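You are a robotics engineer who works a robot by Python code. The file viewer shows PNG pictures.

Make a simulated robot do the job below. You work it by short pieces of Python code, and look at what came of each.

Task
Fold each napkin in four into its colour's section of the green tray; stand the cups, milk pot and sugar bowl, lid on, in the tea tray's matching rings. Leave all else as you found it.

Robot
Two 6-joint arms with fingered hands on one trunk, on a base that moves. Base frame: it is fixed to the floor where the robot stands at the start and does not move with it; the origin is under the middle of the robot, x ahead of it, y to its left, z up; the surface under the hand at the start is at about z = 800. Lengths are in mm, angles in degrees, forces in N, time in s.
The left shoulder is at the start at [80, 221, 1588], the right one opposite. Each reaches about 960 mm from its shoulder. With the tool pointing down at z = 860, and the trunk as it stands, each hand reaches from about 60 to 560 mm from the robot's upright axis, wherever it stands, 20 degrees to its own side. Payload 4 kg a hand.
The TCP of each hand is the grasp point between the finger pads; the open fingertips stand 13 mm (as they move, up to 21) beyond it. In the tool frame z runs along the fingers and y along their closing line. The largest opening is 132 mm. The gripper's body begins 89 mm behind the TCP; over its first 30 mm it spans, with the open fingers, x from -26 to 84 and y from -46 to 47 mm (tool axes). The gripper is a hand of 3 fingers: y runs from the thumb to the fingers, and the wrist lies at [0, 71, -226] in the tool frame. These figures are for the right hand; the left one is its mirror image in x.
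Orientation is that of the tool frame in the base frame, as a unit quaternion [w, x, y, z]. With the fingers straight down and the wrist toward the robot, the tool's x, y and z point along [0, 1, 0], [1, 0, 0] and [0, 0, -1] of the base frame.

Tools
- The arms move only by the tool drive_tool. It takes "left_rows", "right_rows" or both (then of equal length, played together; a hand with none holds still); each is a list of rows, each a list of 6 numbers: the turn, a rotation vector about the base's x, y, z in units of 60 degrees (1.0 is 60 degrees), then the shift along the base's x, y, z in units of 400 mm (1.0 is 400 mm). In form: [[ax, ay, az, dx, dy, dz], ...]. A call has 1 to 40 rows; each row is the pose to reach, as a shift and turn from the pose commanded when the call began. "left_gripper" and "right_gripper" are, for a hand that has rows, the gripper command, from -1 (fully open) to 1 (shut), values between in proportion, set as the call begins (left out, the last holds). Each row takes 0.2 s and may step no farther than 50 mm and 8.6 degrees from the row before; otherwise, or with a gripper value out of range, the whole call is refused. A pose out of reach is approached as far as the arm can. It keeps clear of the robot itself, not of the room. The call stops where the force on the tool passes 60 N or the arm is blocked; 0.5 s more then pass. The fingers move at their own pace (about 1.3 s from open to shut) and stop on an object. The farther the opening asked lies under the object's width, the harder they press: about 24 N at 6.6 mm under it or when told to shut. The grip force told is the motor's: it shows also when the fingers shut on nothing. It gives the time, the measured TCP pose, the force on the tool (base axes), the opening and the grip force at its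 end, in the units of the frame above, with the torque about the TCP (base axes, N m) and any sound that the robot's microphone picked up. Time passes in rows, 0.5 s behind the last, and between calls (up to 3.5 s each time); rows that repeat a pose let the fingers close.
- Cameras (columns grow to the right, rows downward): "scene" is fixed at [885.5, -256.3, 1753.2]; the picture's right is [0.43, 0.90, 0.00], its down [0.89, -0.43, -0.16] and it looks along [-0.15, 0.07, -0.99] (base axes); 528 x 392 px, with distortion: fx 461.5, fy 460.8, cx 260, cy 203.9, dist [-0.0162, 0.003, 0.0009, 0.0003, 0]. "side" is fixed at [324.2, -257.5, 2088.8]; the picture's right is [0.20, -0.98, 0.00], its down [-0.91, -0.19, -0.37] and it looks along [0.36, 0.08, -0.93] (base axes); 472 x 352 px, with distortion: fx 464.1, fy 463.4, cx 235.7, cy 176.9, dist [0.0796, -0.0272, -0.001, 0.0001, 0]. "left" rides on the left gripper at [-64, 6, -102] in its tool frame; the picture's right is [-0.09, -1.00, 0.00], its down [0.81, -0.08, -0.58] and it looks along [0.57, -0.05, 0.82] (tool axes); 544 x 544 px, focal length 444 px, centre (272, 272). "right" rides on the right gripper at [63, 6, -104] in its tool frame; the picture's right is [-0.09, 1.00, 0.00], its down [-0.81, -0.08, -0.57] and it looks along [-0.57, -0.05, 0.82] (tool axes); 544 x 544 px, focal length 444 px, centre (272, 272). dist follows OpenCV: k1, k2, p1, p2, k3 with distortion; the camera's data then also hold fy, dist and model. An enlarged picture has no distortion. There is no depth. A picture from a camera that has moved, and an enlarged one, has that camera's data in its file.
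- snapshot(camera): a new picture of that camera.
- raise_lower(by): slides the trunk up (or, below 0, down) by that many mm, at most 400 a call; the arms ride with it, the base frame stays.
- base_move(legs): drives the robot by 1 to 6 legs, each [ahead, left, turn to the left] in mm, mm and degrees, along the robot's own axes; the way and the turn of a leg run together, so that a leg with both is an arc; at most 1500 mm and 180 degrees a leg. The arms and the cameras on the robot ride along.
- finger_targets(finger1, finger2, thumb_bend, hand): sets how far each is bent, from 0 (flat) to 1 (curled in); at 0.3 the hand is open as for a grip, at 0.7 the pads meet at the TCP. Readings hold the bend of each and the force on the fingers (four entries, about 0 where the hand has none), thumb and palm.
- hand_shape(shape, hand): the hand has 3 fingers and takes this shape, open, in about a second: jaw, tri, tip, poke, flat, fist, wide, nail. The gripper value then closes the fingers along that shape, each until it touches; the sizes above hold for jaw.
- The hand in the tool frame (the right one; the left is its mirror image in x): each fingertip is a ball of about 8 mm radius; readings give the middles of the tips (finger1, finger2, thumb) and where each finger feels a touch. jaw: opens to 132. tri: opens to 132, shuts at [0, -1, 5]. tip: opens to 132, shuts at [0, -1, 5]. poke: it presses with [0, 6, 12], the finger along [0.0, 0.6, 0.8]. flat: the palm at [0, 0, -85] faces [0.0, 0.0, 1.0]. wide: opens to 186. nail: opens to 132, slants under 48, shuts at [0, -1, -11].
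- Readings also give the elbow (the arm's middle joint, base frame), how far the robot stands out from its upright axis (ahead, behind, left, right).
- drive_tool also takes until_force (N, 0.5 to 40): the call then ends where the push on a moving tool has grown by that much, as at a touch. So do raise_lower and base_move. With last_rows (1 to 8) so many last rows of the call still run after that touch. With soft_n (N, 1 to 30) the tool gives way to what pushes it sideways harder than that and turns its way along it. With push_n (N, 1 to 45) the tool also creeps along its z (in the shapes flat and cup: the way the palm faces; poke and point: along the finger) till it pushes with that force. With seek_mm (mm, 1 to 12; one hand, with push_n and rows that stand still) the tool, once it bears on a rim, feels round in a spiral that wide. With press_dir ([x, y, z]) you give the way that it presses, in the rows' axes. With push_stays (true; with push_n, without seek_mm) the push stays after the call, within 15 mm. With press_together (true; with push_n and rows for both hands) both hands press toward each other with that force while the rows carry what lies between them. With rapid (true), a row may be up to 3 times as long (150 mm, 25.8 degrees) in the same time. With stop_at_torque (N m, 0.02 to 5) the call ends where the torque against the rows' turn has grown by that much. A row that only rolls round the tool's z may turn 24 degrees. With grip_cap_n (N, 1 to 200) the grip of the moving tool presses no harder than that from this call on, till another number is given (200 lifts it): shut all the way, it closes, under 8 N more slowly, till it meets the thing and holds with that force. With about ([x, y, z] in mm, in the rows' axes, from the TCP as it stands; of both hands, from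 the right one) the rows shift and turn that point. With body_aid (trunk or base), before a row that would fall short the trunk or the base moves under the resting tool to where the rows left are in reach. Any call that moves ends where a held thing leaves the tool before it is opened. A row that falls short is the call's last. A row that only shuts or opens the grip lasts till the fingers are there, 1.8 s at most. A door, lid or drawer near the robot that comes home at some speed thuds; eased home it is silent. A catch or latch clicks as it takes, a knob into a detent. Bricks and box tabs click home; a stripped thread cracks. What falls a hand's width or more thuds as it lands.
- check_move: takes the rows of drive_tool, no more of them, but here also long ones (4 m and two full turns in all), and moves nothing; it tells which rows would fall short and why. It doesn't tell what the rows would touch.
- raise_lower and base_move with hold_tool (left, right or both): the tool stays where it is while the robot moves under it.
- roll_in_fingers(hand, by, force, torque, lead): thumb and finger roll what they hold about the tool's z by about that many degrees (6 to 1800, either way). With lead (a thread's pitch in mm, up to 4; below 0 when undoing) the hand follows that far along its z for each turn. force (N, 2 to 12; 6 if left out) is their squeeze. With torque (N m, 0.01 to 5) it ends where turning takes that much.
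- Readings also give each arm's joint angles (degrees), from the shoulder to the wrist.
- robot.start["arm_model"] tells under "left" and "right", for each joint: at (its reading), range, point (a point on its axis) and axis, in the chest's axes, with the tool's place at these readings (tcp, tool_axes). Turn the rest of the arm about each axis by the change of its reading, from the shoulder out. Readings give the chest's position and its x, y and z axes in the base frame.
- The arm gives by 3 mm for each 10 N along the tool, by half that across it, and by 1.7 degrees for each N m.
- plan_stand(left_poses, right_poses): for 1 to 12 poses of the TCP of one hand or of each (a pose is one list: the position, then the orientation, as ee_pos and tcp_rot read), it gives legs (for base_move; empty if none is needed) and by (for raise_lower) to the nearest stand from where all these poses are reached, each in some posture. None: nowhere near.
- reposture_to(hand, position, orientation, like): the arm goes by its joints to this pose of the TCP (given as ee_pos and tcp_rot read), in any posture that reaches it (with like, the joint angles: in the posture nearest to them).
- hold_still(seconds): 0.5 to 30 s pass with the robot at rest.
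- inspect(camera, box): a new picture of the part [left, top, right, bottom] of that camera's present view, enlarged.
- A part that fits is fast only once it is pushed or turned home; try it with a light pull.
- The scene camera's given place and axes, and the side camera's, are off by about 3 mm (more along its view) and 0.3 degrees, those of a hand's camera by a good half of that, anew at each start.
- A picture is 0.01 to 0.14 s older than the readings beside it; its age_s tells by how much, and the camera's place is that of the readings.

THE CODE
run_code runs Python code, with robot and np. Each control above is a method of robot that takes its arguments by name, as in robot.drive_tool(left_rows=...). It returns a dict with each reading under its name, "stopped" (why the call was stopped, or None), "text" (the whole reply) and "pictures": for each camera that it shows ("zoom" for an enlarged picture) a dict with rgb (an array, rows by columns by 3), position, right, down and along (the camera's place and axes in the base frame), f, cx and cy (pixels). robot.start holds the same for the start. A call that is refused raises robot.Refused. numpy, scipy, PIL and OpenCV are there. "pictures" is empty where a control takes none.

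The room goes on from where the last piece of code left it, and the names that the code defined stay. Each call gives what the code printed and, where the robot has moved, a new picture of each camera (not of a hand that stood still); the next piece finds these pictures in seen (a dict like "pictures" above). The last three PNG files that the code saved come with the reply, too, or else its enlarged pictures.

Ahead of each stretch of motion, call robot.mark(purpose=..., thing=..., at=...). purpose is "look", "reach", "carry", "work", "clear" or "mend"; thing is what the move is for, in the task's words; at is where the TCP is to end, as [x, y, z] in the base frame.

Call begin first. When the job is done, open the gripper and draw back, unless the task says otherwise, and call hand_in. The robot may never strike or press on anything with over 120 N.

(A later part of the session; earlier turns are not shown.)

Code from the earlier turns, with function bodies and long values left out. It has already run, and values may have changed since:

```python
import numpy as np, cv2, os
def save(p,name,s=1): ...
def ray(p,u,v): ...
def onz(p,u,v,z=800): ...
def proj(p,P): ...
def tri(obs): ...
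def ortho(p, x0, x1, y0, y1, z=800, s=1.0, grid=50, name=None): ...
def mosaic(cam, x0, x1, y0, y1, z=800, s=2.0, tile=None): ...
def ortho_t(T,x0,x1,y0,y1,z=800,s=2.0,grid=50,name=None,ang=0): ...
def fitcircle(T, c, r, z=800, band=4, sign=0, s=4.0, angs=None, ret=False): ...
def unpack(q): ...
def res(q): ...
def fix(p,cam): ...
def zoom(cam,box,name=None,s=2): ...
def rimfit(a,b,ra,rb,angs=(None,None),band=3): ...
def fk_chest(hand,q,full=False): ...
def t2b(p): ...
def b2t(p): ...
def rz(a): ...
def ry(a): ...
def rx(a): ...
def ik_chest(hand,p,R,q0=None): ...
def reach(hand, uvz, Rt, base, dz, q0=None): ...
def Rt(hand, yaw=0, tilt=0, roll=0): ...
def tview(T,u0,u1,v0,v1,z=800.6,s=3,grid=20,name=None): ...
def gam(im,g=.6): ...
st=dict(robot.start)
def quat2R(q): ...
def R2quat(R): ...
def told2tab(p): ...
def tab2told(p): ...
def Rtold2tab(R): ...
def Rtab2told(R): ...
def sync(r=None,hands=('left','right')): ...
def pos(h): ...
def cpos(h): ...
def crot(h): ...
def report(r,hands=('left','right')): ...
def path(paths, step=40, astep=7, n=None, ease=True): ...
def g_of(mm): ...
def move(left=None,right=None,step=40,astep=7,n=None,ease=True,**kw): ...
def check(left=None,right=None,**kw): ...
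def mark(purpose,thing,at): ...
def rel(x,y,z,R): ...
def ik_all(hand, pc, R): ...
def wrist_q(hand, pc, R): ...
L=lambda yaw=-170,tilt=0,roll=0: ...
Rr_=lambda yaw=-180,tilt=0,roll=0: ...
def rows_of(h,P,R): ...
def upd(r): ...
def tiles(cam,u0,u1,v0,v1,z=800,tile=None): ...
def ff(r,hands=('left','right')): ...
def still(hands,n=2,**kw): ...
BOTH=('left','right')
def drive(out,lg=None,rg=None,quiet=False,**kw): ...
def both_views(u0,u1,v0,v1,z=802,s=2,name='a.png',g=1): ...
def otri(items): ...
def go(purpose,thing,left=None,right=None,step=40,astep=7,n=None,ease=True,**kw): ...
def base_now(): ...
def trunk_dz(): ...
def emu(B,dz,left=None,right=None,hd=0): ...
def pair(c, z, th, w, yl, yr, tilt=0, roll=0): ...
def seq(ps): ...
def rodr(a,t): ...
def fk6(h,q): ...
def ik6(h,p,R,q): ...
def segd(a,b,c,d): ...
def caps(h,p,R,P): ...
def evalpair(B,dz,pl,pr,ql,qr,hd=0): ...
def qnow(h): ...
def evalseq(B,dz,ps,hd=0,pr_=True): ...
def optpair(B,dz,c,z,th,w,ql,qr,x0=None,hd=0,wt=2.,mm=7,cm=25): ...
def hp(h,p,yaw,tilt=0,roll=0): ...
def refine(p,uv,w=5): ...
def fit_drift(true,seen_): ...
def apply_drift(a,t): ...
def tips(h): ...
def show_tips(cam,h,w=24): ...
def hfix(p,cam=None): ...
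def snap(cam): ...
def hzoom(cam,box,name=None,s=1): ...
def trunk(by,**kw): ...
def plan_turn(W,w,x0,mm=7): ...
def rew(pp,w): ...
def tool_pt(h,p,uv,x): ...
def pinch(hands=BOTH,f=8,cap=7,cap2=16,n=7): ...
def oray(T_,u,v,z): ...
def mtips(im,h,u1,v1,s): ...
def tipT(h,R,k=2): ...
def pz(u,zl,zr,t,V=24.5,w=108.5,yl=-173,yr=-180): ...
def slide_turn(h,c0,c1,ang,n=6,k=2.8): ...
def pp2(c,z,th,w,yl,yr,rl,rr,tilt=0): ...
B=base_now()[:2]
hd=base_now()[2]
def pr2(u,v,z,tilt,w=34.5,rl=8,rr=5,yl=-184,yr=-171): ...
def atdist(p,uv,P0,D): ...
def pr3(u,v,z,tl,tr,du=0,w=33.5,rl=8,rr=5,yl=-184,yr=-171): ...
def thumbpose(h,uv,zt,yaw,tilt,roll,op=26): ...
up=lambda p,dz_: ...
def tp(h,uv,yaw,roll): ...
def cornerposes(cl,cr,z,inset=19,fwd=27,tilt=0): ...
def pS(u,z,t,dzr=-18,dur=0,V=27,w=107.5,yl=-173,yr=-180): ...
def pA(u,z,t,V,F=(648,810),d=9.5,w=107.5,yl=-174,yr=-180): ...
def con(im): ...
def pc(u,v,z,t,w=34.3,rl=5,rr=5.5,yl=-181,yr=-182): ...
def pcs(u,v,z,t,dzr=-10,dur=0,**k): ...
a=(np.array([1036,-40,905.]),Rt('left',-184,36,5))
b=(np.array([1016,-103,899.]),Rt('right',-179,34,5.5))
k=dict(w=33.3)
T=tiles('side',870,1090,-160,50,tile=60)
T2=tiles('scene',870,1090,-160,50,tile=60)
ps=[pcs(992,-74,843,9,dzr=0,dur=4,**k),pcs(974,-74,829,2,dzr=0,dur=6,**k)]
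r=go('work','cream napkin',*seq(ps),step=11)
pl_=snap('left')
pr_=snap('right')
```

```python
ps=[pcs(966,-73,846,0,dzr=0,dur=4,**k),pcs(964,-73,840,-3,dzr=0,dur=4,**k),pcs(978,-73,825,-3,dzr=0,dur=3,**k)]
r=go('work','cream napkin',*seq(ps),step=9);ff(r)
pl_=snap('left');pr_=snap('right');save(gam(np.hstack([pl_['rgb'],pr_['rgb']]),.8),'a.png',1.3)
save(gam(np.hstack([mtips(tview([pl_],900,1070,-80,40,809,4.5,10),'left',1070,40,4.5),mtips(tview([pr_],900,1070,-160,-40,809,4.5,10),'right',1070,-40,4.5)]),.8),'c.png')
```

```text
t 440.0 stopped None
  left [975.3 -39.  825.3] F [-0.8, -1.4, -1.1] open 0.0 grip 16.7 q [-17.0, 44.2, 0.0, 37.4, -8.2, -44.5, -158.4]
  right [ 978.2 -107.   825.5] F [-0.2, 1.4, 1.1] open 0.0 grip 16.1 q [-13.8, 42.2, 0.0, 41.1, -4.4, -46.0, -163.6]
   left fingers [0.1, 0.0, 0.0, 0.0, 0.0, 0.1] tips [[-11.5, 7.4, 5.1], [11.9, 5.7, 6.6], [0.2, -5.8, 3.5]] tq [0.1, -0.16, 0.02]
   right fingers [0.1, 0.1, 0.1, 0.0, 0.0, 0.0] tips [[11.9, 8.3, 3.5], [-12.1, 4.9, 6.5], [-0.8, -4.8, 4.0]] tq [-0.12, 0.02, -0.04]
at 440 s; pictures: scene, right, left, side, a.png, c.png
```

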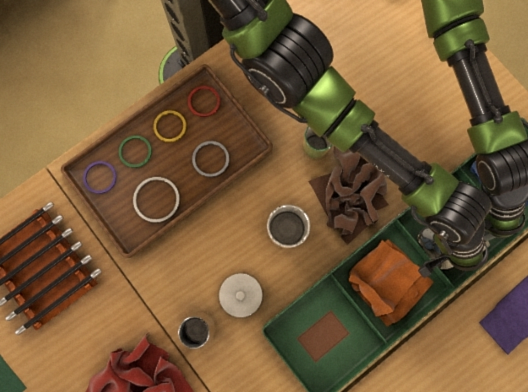

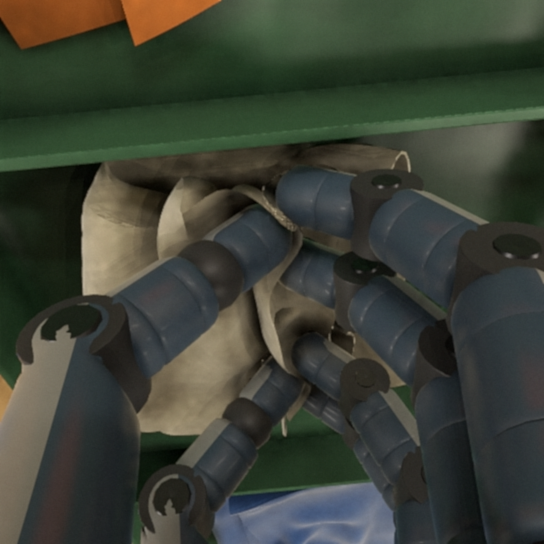

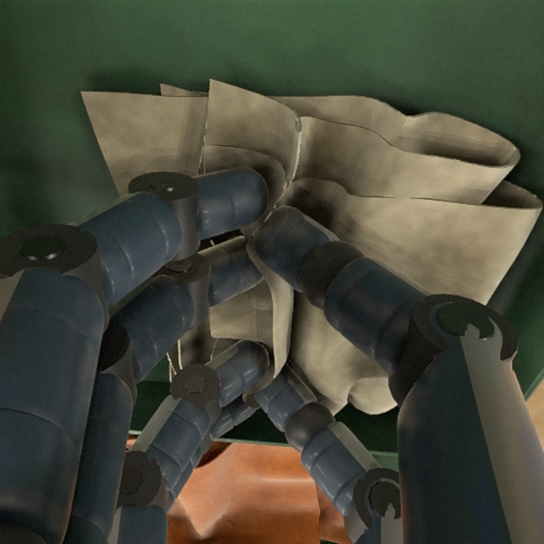

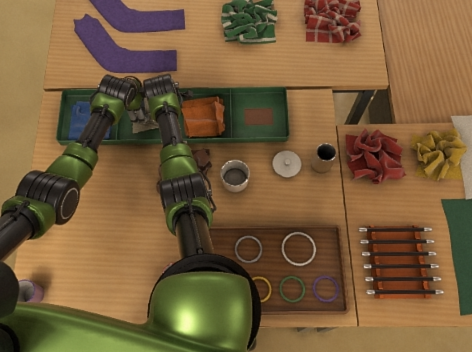

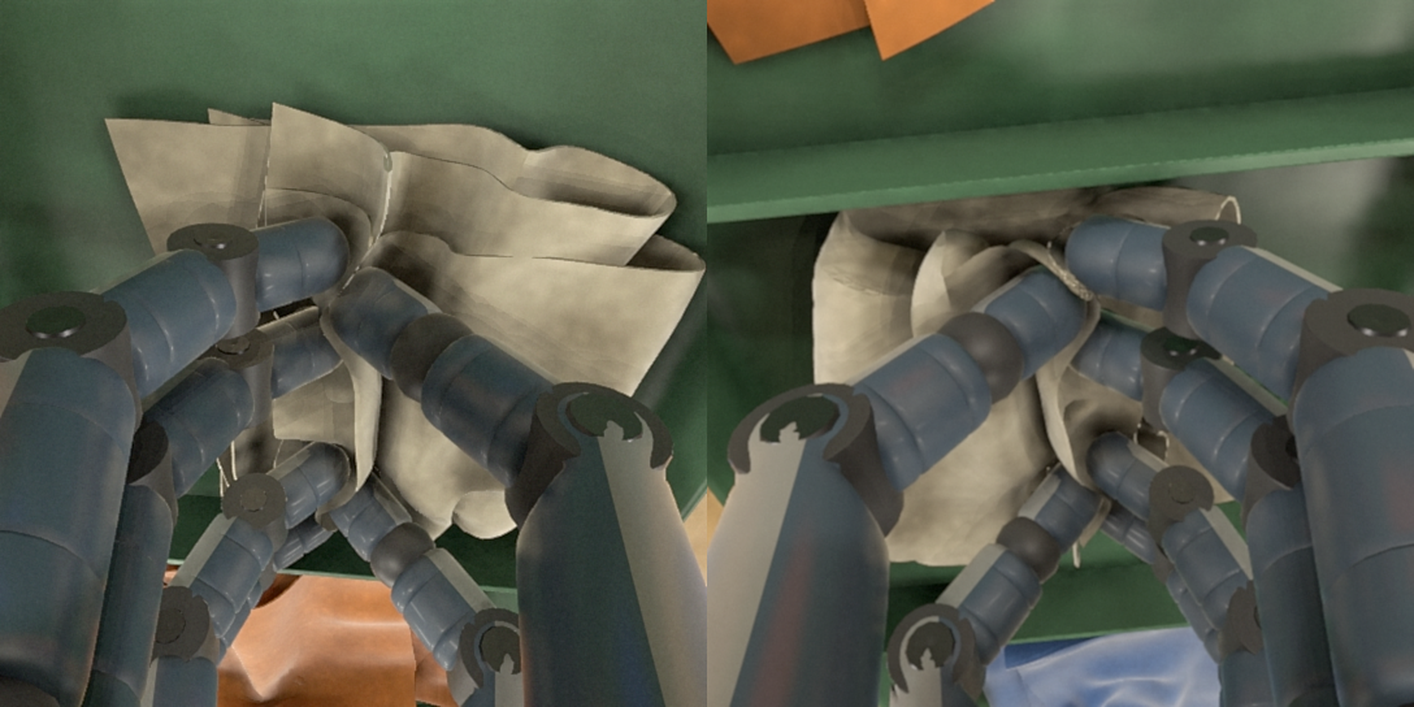

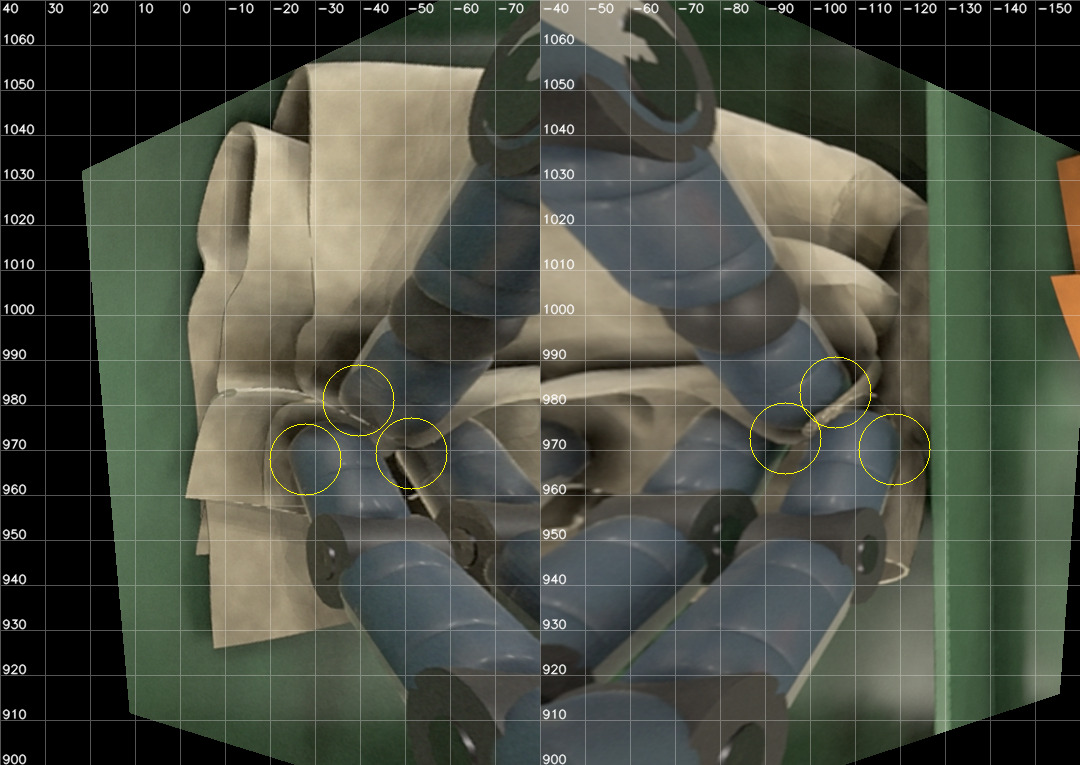

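```python
r=still(BOTH,4,push_n=7);ff(r)
r=move(left=[cpos('left')+[-15,0,0]],right=[cpos('right')+[-15,0,0]],n=3,ease=False,push_n=7,lg=32,rg=32);ff(r)
pl_=snap('left');pr_=snap('right');save(gam(np.hstack([pl_['rgb'],pr_['rgb']]),.8),'a.png',1.3)
save(gam(np.hstack([mtips(tview([pl_],900,1070,-80,40,809,4.5,10),'left',1070,40,4.5),mtips(tview([pr_],900,1070,-160,-40,809,4.5,10),'right',1070,-40,4.5)]),.8),'c.png')
```

```text
t 441.0 stopped None
  left [976.5 -39.7 822. ] F [-1.8, -0.2, 7.7] open 0.0 grip 15.5 q [-17.1, 45.4, 0.0, 34.4, -8.5, -42.6, -158.0]
  right [ 978.5 -106.6  823.5] F [-0.2, 0.8, 4.3] open 0.0 grip 16.2 q [-13.8, 42.8, 0.0, 39.4, -4.5, -44.8, -163.5]
   left fingers [0.0, 0.0, 0.0, 0.0, 0.0, 0.1] tips [[-11.5, 7.4, 5.1], [11.9, 5.7, 6.6], [0.2, -5.8, 3.5]] tq [0.01, -0.02, 0.01]
   right fingers [0.0, 0.0, 0.0, 0.1, 0.0, 0.2] tips [[11.9, 8.3, 3.5], [-12.1, 4.9, 6.5], [-0.8, -4.8, 4.0]] tq [-0.05, 0.0, -0.02]
t 442.4 stopped None
  left [962.2 -39.1 820.1] F [1.4, 0.8, 3.5] open 35.0 grip 16.3 q [-17.5, 40.3, 0.0, 43.5, -8.4, -46.5, -158.2]
  right [ 963.  -107.1  820.4] F [0.9, 1.0, 0.8] open 30.4 grip 12.9 q [-14.1, 38.4, 0.0, 47.1, -4.6, -48.1, -163.3]
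   left fingers [0.1, 0.0, 0.1, 0.1, 0.0, 0.0] tips [[-11.9, 25.3, 4.0], [11.8, 21.6, 4.9], [0.4, -23.7, 1.9]] tq [-0.08, -0.08, -0.02]
   right fingers [0.0, 0.0, 0.0, 0.0, 0.0, 0.0] tips [[11.6, 18.2, 4.1], [-11.9, 19.0, 4.2], [0.4, -21.2, 2.3]] tq [-0.15, 0.17, 0.0]
at 442 s; pictures: scene, right, left, side, a.png, c.png
```

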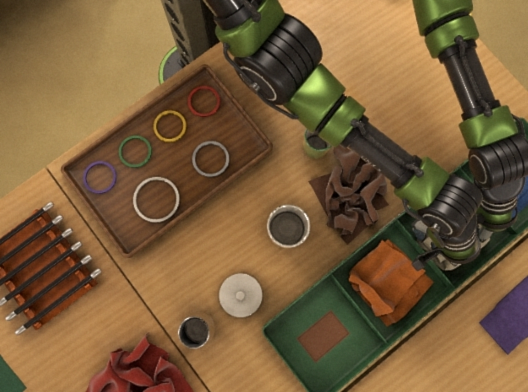

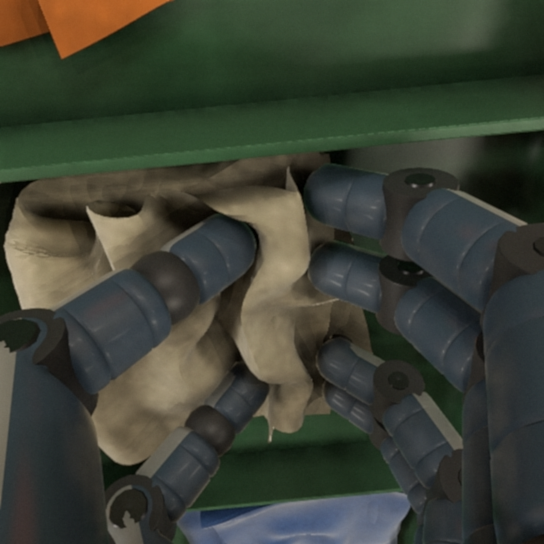

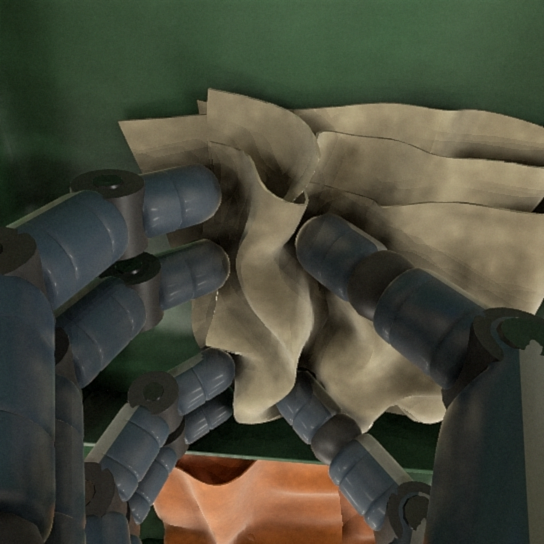

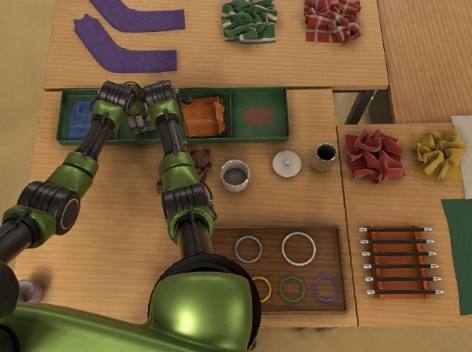

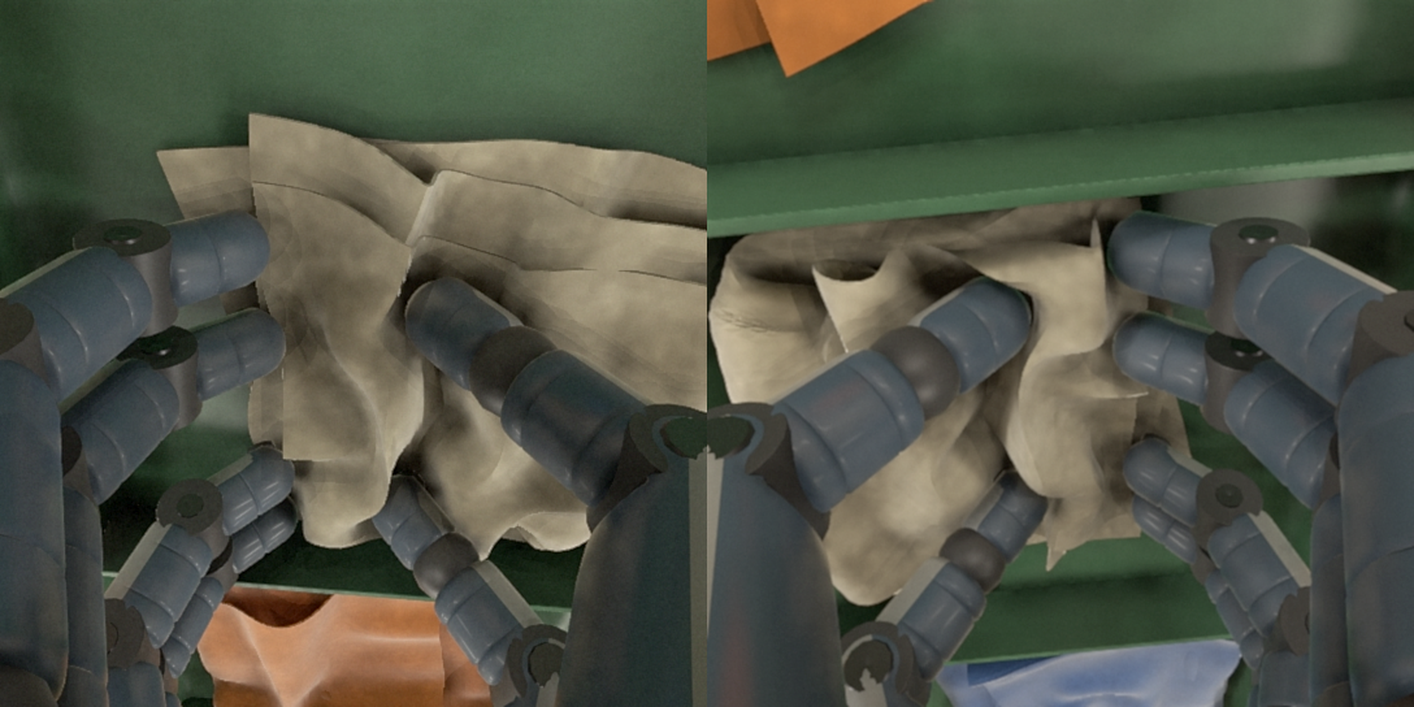

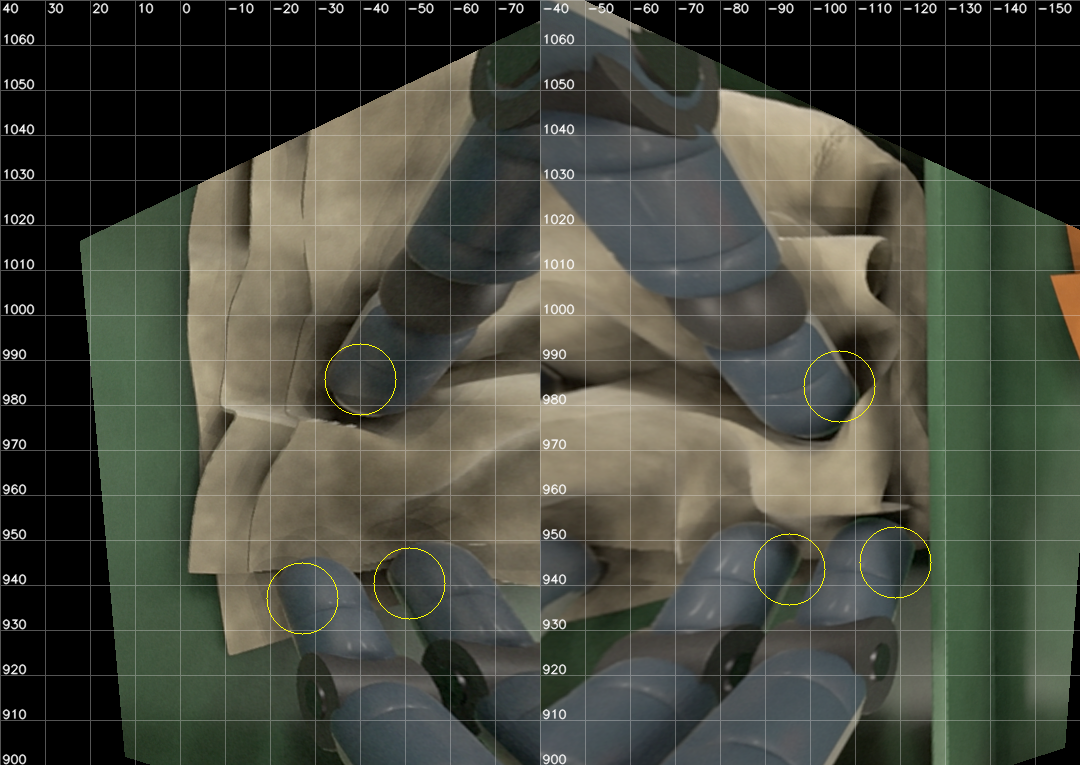

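```python
sync()
ps=[(up((cpos('left'),crot('left')),22),up((cpos('right'),crot('right')),22)),pc(930,-70,885,8,w=48),pc(870,-60,925,15,w=75)]
r=go('clear','cream napkin',*seq(ps),step=22)
pl_=snap('left');pr_=snap('right');save(gam(np.hstack([pl_['rgb'],pr_['rgb']]),.8),'a.png',1.3)
T=tiles('side',870,1090,-160,50,tile=60);T2=tiles('scene',870,1090,-160,50,tile=60)
save(gam(np.hstack([tview(T,870,1090,-160,50,812,3.5,10),tview(T2,870,1090,-160,50,812,3.5,10)]),.8),'b.png')
```

```text
t 446.9 stopped None
  left [867.8  14.9 923.3] F [1.6, -0.9, -1.8] open 32.2 grip 0.0 q [-16.8, 11.5, 0.0, 101.5, -10.6, -59.2, -162.6]
  right [ 870.  -134.3  924.6] F [-0.9, 1.1, -0.8] open 31.3 grip 0.0 q [-16.0, 11.1, 0.0, 102.0, -9.6, -58.5, -163.7]
at 447 s; pictures: scene, right, left, side, a.png, b.png
```

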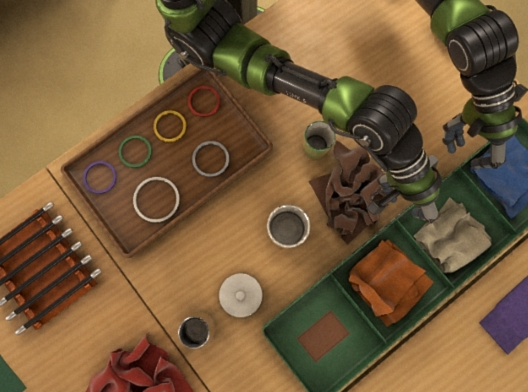

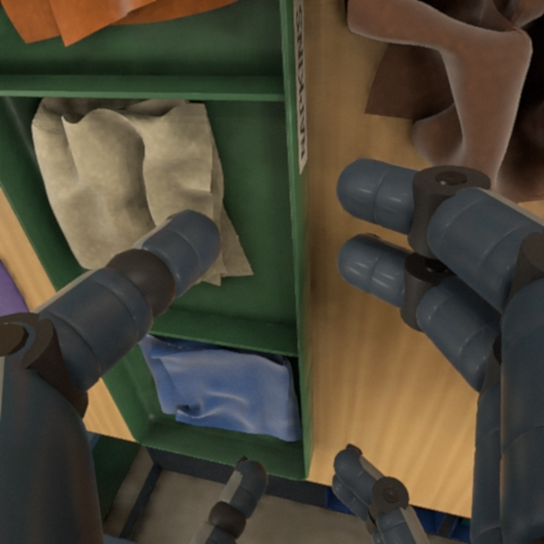

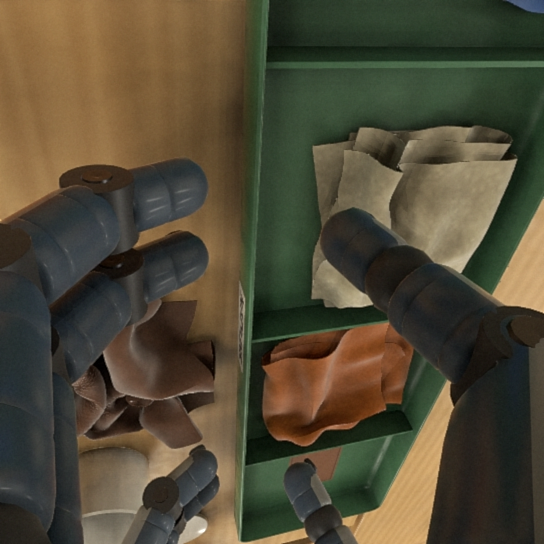

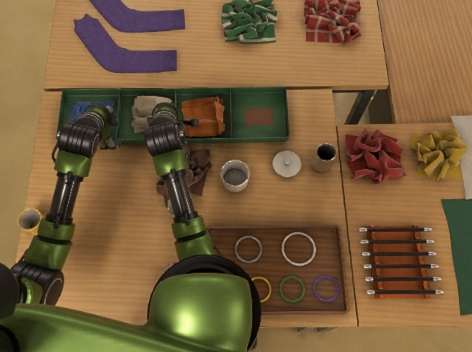

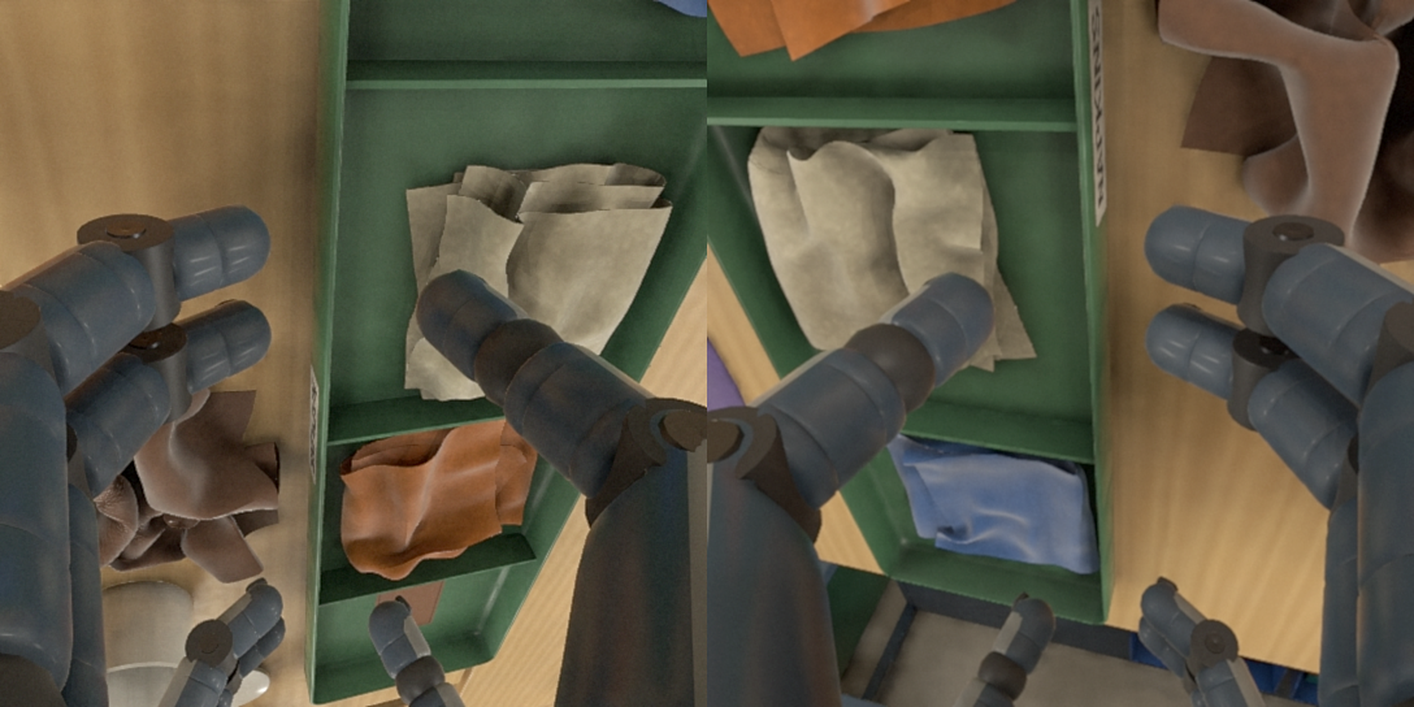

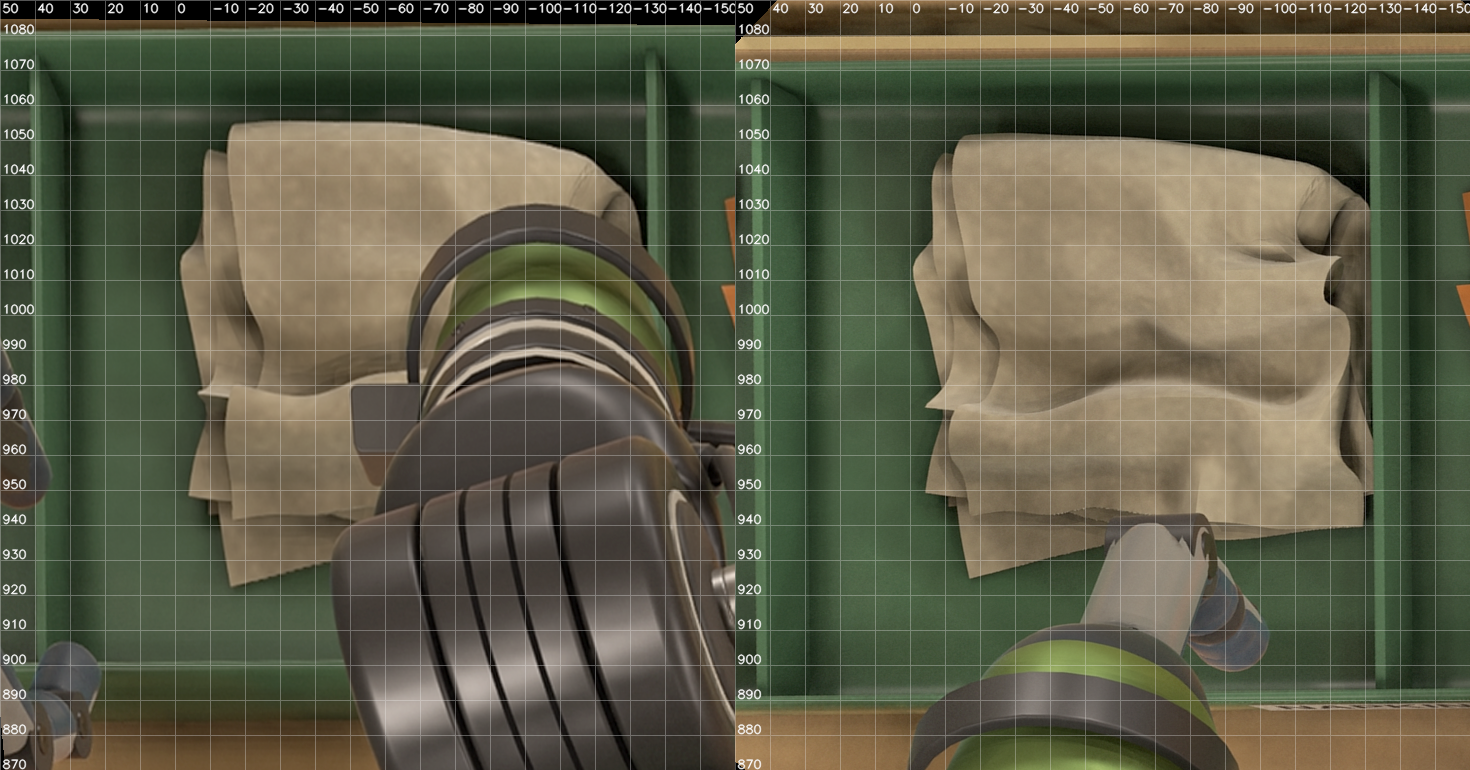

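```python
mark('mend','orange napkin',(1020,-204,830))
for h in BOTH:
    r=robot.hand_shape(shape='poke',hand=h);upd(r)
sync()
print([(st[h+'_fingertips'],st[h+'_bend']) for h in BOTH])
T=tiles('side',880,1090,-330,-120,tile=50);T2=tiles('scene',880,1090,-330,-120,tile=50)
save(gam(np.hstack([tview(T,950,1070,-310,-140,810,4.5,10),tview(T2,950,1070,-310,-140,810,4.5,10)]),.75),'b.png')
```

```text
[([[-11.7, 12.8, -23.3], [11.9, 13.2, -21.4], [-0.4, 27.2, -13.6]], [0.75, 0.75, 0.77]), ([[11.9, 12.9, -20.9], [-11.7, 13.2, -20.1], [0.0, 26.4, -12.2]], [0.75, 0.75, 0.72])]
at 450 s; pictures: scene, right, left, side, b.png
```

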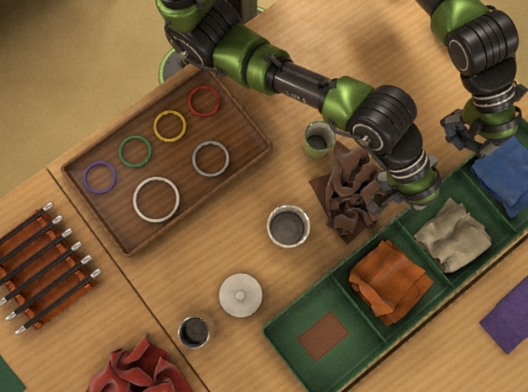

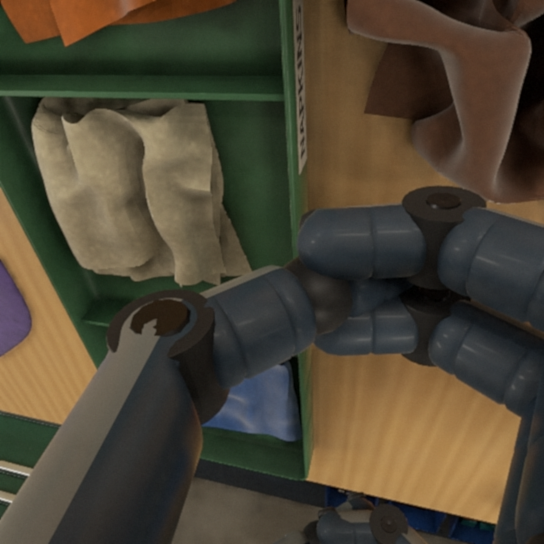

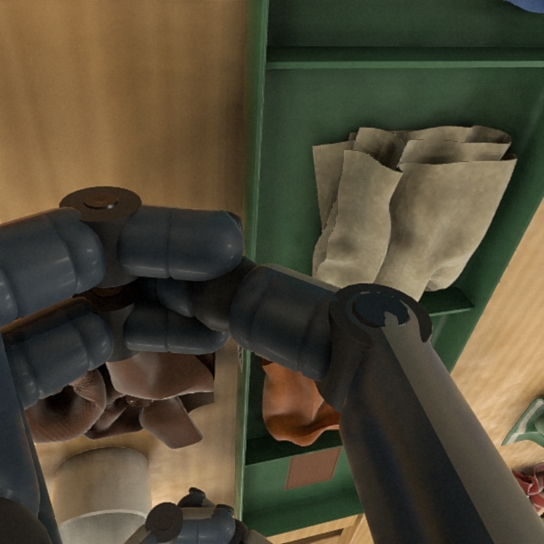

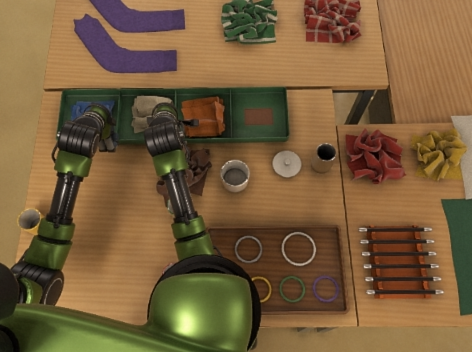

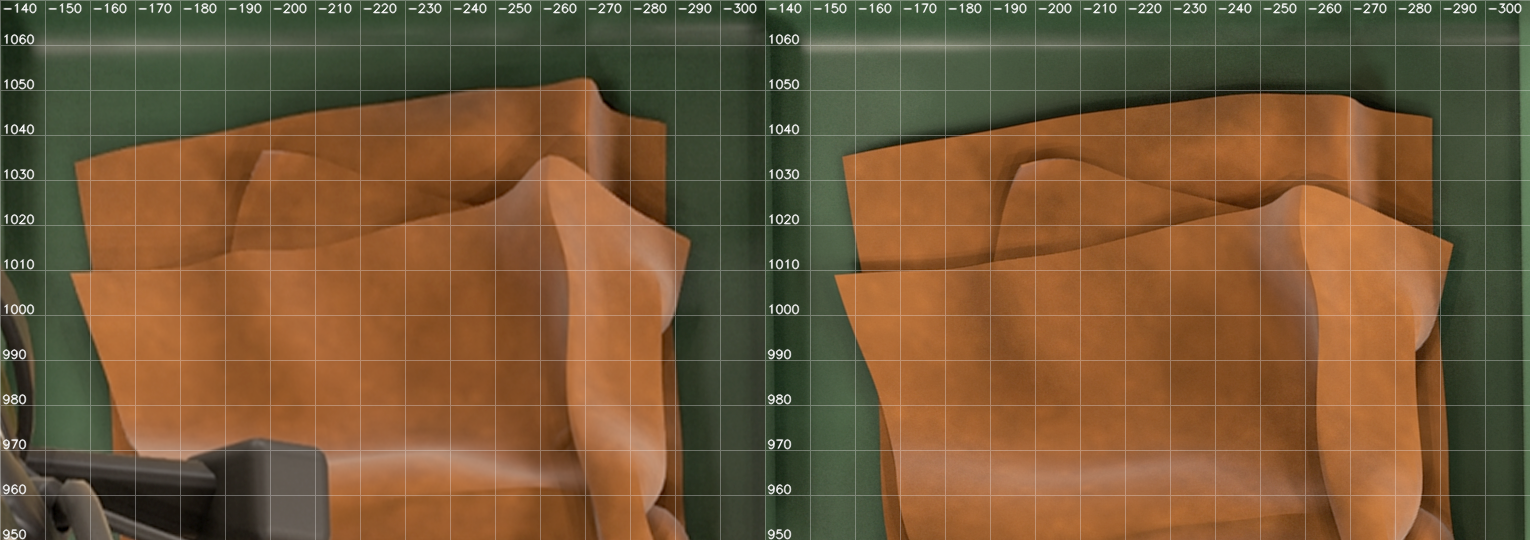

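```python
r=robot.snapshot(camera='left');print(r['text'][:1500])
print(st['text'][:900])
save(np.hstack([snap('left')['rgb'],snap('right')['rgb']]),'a.png')
```

```text
taken
time_s: 450.1
left_ee_pos: [845.9, 199.3, 923.3]
left_tcp_rot: [-0.072, 0.763, -0.632, 0.111]
left_ft_force: [1.8, -0.5, -1.5]
left_ft_torque: [0.11, 0.16, 0.01]
left_opening: 0.0
left_grip_force: 0.1
left_shape: poke
left_bend: [0.75, 0.75, 0.77]
left_finger forces: [0.1, 0.0, 0.0, 0.1, 0.0, 0.1]
left_fingertips: [[-11.7, 12.8, -23.3], [11.9, 13.2, -21.4], [-0.4, 27.2, -13.6]]
left_joint angles: [-16.8, 11.5, 0.0, 101.5, -10.6, -59.2, -162.6]
left_elbow: [389.0, 216.0, 1026.0]
right_ee_pos: [879.6, 53.9, 924.7]
right_tcp_rot: [-0.129, 0.786, -0.603, 0.048]
right_ft_force: [-0.3, 1.5, -0.3]
right_ft_torque: [-0.16, -0.03, -0.07]
right_opening: 0.0
right_grip_force: 0.1
right_shape: poke
right_bend: [0.75, 0.75, 0.72]
right_finger forces: [0.1, 0.0, 0.1, 0.1, 0.0, 0.0]
right_fingertips: [[11.9, 12.9, -20.9], [-11.7, 13.2, -20.1], [0.0, 26.4, -12.2]]
right_joint angles: [-16.0, 11.1, 0.0,
at 450 s; pictures: a.png
```

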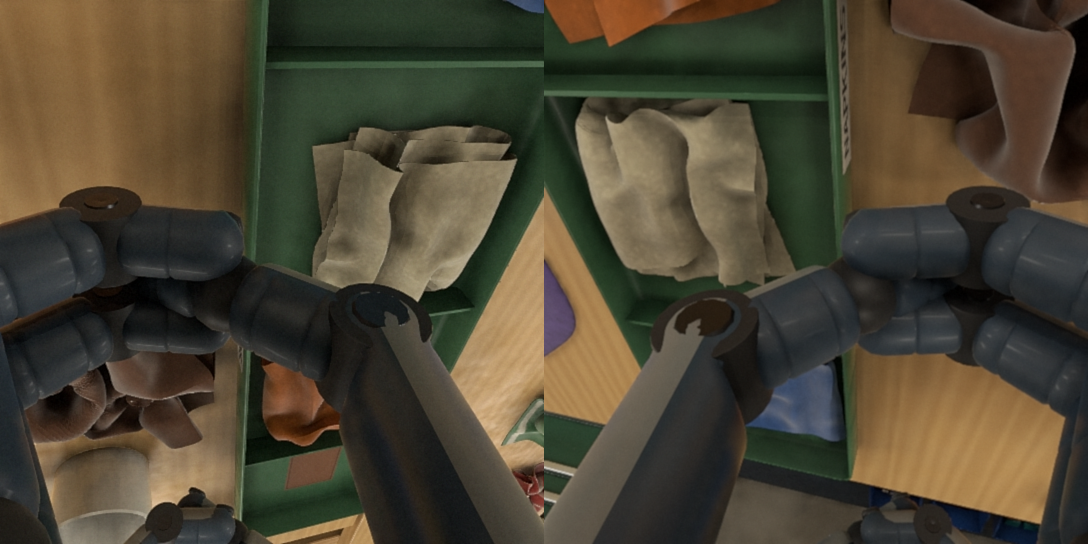

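```python
import inspect as _i
T,T2=both_views(880,1080,-330,-120,z=810,s=3.5,name='a.png',g=1)
s1=snap('side');s2=snap('scene')
print(type(s1))
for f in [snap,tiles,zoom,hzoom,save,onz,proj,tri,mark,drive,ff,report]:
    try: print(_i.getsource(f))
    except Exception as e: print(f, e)
```

```text
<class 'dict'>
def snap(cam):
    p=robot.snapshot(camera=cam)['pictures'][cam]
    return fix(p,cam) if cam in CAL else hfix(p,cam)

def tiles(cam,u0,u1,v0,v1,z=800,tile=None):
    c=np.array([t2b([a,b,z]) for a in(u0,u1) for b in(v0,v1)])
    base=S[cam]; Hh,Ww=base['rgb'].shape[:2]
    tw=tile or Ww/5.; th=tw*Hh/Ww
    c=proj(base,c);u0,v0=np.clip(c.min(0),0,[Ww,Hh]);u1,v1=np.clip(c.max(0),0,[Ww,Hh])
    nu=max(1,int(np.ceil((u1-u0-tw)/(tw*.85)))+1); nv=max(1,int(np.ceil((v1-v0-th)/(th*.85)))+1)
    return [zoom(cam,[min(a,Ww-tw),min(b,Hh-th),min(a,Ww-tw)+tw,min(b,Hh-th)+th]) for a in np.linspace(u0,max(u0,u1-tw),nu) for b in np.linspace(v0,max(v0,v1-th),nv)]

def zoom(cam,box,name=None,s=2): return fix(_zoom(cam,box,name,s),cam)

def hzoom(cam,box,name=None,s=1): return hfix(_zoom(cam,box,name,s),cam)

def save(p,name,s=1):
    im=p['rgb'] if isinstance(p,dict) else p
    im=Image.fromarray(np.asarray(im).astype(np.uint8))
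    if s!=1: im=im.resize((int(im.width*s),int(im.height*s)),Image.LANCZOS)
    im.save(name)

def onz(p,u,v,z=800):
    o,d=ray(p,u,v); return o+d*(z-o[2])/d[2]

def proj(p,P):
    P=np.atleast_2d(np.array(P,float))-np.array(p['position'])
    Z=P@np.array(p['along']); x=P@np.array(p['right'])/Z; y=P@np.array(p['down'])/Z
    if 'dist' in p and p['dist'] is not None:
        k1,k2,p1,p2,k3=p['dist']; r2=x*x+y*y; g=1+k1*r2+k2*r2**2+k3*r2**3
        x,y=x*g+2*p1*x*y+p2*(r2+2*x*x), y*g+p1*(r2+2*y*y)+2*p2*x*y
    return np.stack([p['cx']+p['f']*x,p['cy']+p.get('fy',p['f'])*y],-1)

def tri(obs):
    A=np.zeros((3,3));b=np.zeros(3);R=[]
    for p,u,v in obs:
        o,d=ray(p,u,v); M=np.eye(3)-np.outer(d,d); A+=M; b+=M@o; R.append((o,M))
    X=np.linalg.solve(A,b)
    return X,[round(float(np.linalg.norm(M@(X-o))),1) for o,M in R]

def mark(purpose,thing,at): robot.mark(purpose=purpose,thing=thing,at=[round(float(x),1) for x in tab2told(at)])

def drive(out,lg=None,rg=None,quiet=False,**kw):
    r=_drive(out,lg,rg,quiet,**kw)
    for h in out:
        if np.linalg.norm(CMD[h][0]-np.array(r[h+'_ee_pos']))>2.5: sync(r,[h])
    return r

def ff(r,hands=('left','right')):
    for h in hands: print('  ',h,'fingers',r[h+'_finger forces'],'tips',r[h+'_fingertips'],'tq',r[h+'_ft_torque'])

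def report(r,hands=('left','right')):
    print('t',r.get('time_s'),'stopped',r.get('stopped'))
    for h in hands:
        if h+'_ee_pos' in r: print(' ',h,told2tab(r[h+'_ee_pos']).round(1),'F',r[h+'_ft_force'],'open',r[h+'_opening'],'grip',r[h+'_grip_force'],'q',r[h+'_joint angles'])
at 450 s; pictures: a.png
```

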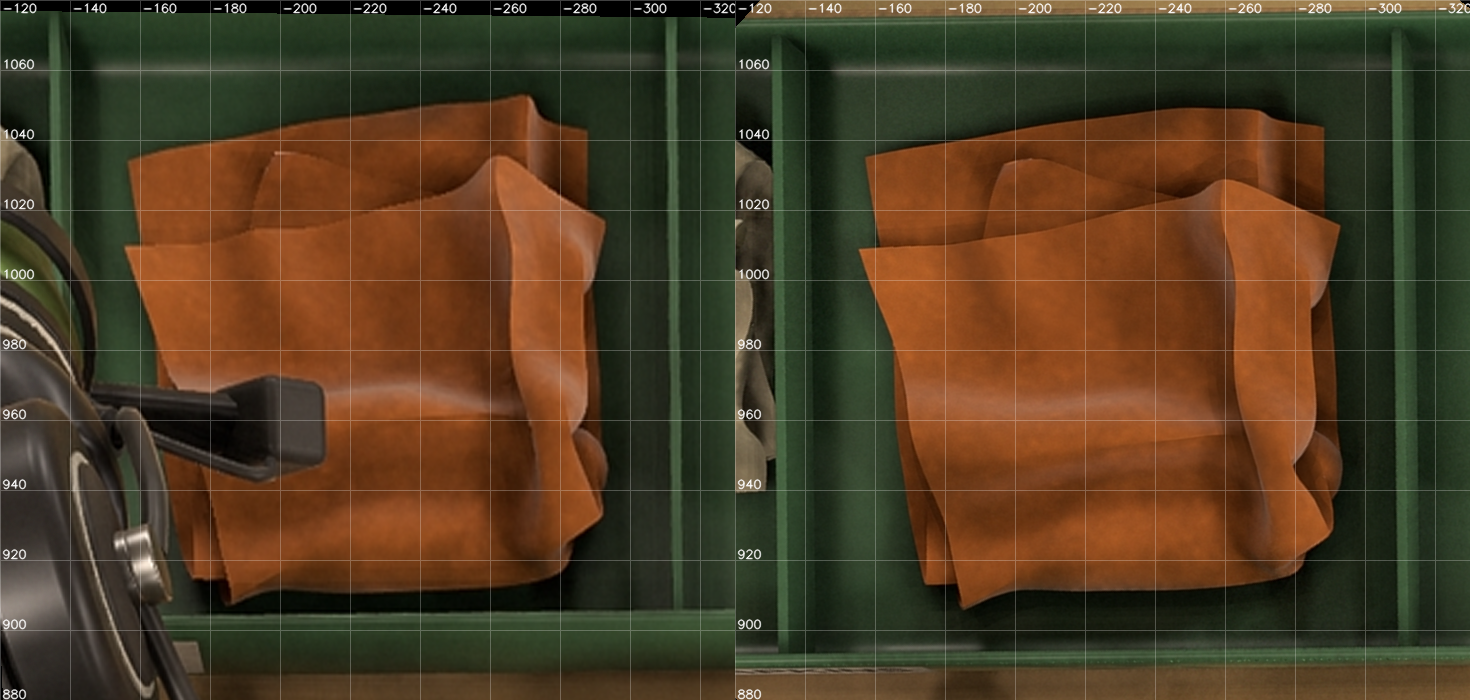

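```python
save(s1,'b.png',2.2);save(s2,'c.png',2.2)
T,T2=both_views(640,1080,-330,200,z=805,s=1.5,name='a.png',g=0.9)
```

```text
at 450 s; pictures: b.png, c.png, a.png
```

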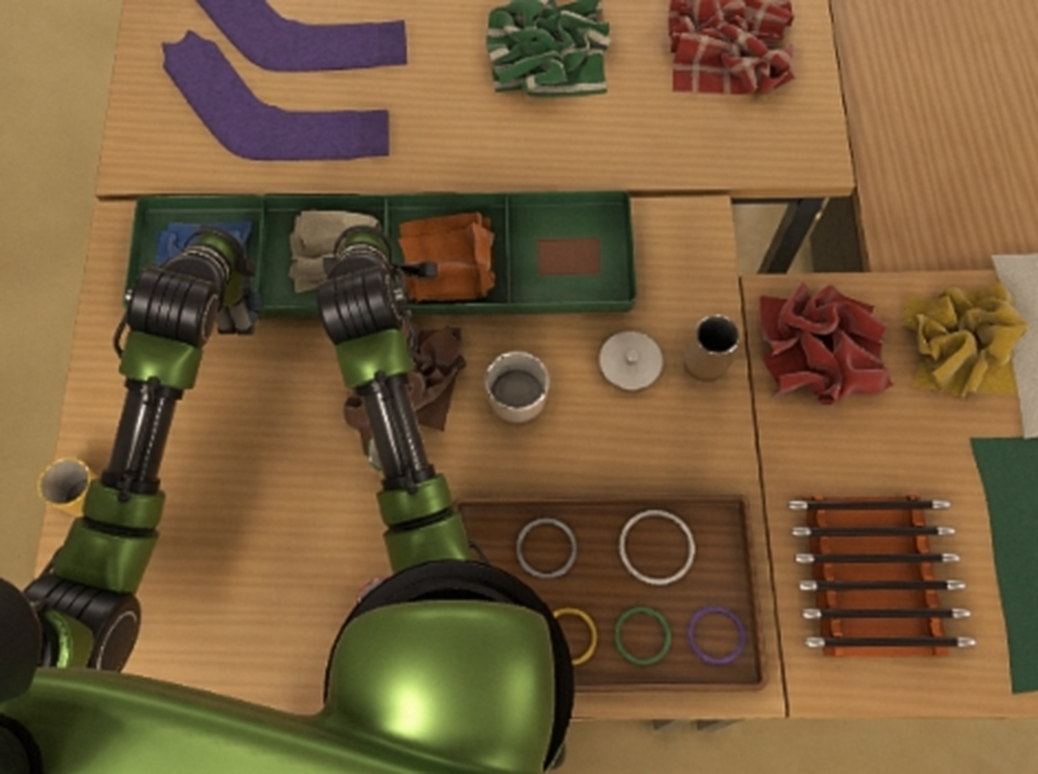

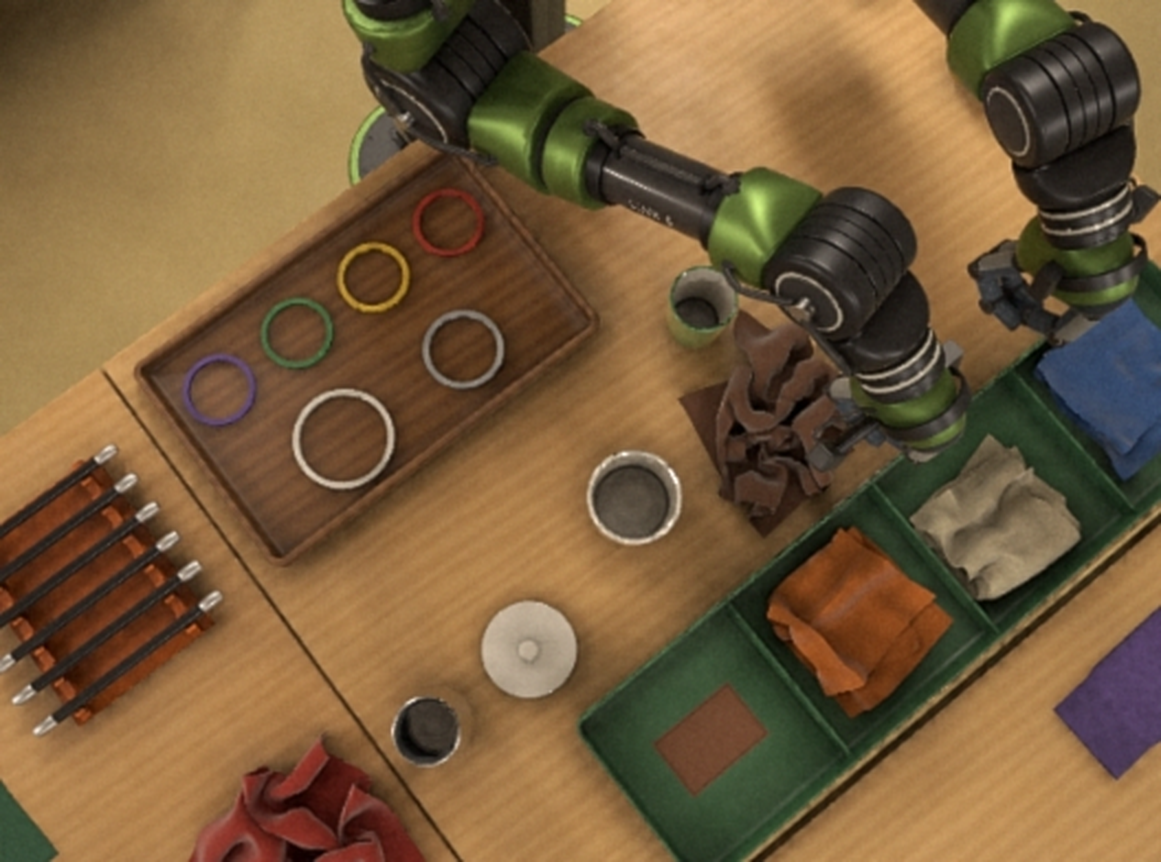

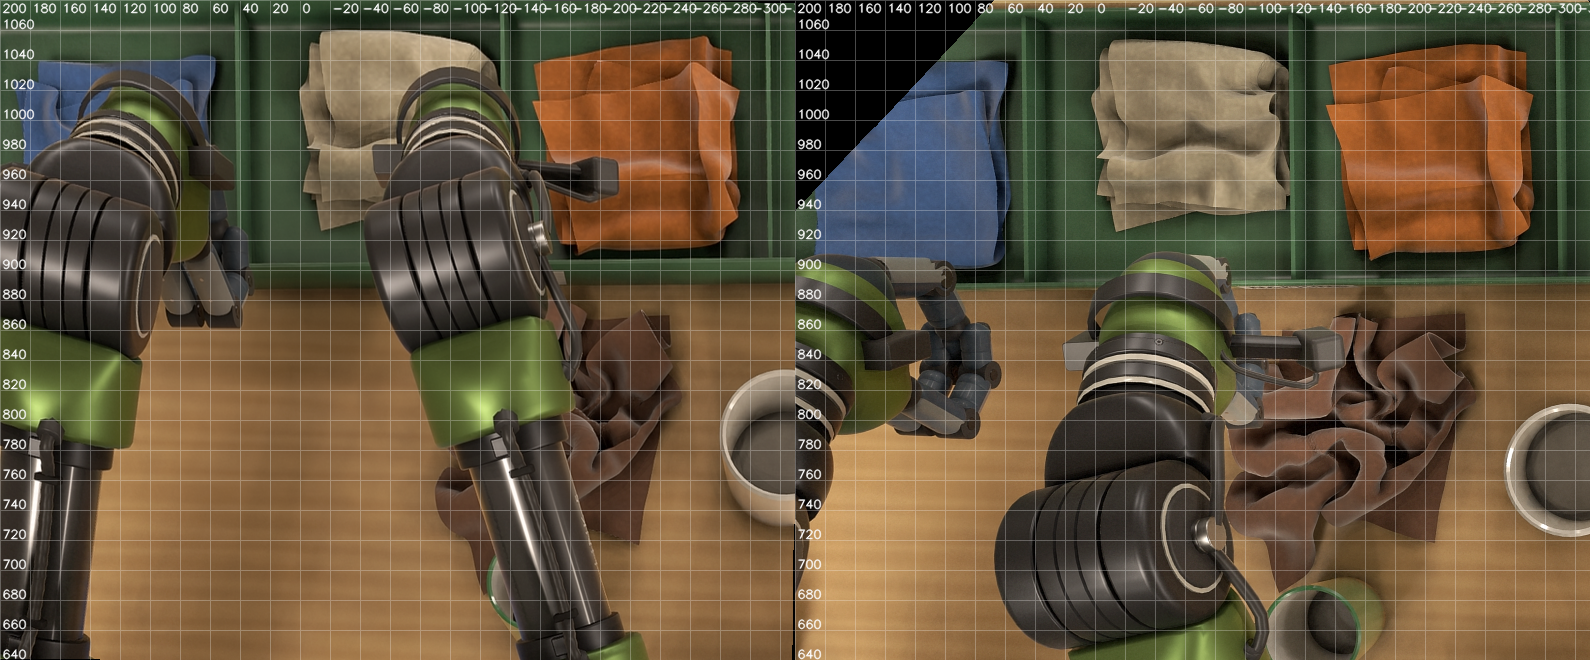

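```python
hl=snap('left');hr=snap('right')
save(np.hstack([hl['rgb'],hr['rgb']]),'b.png',1.4)
T2=tiles('scene',660,900,-280,-50)
save(gam(tview(T2,660,900,-280,-50,803,4.2,20),0.65),'a.png')
```

```text
at 450 s; pictures: b.png, a.png
```

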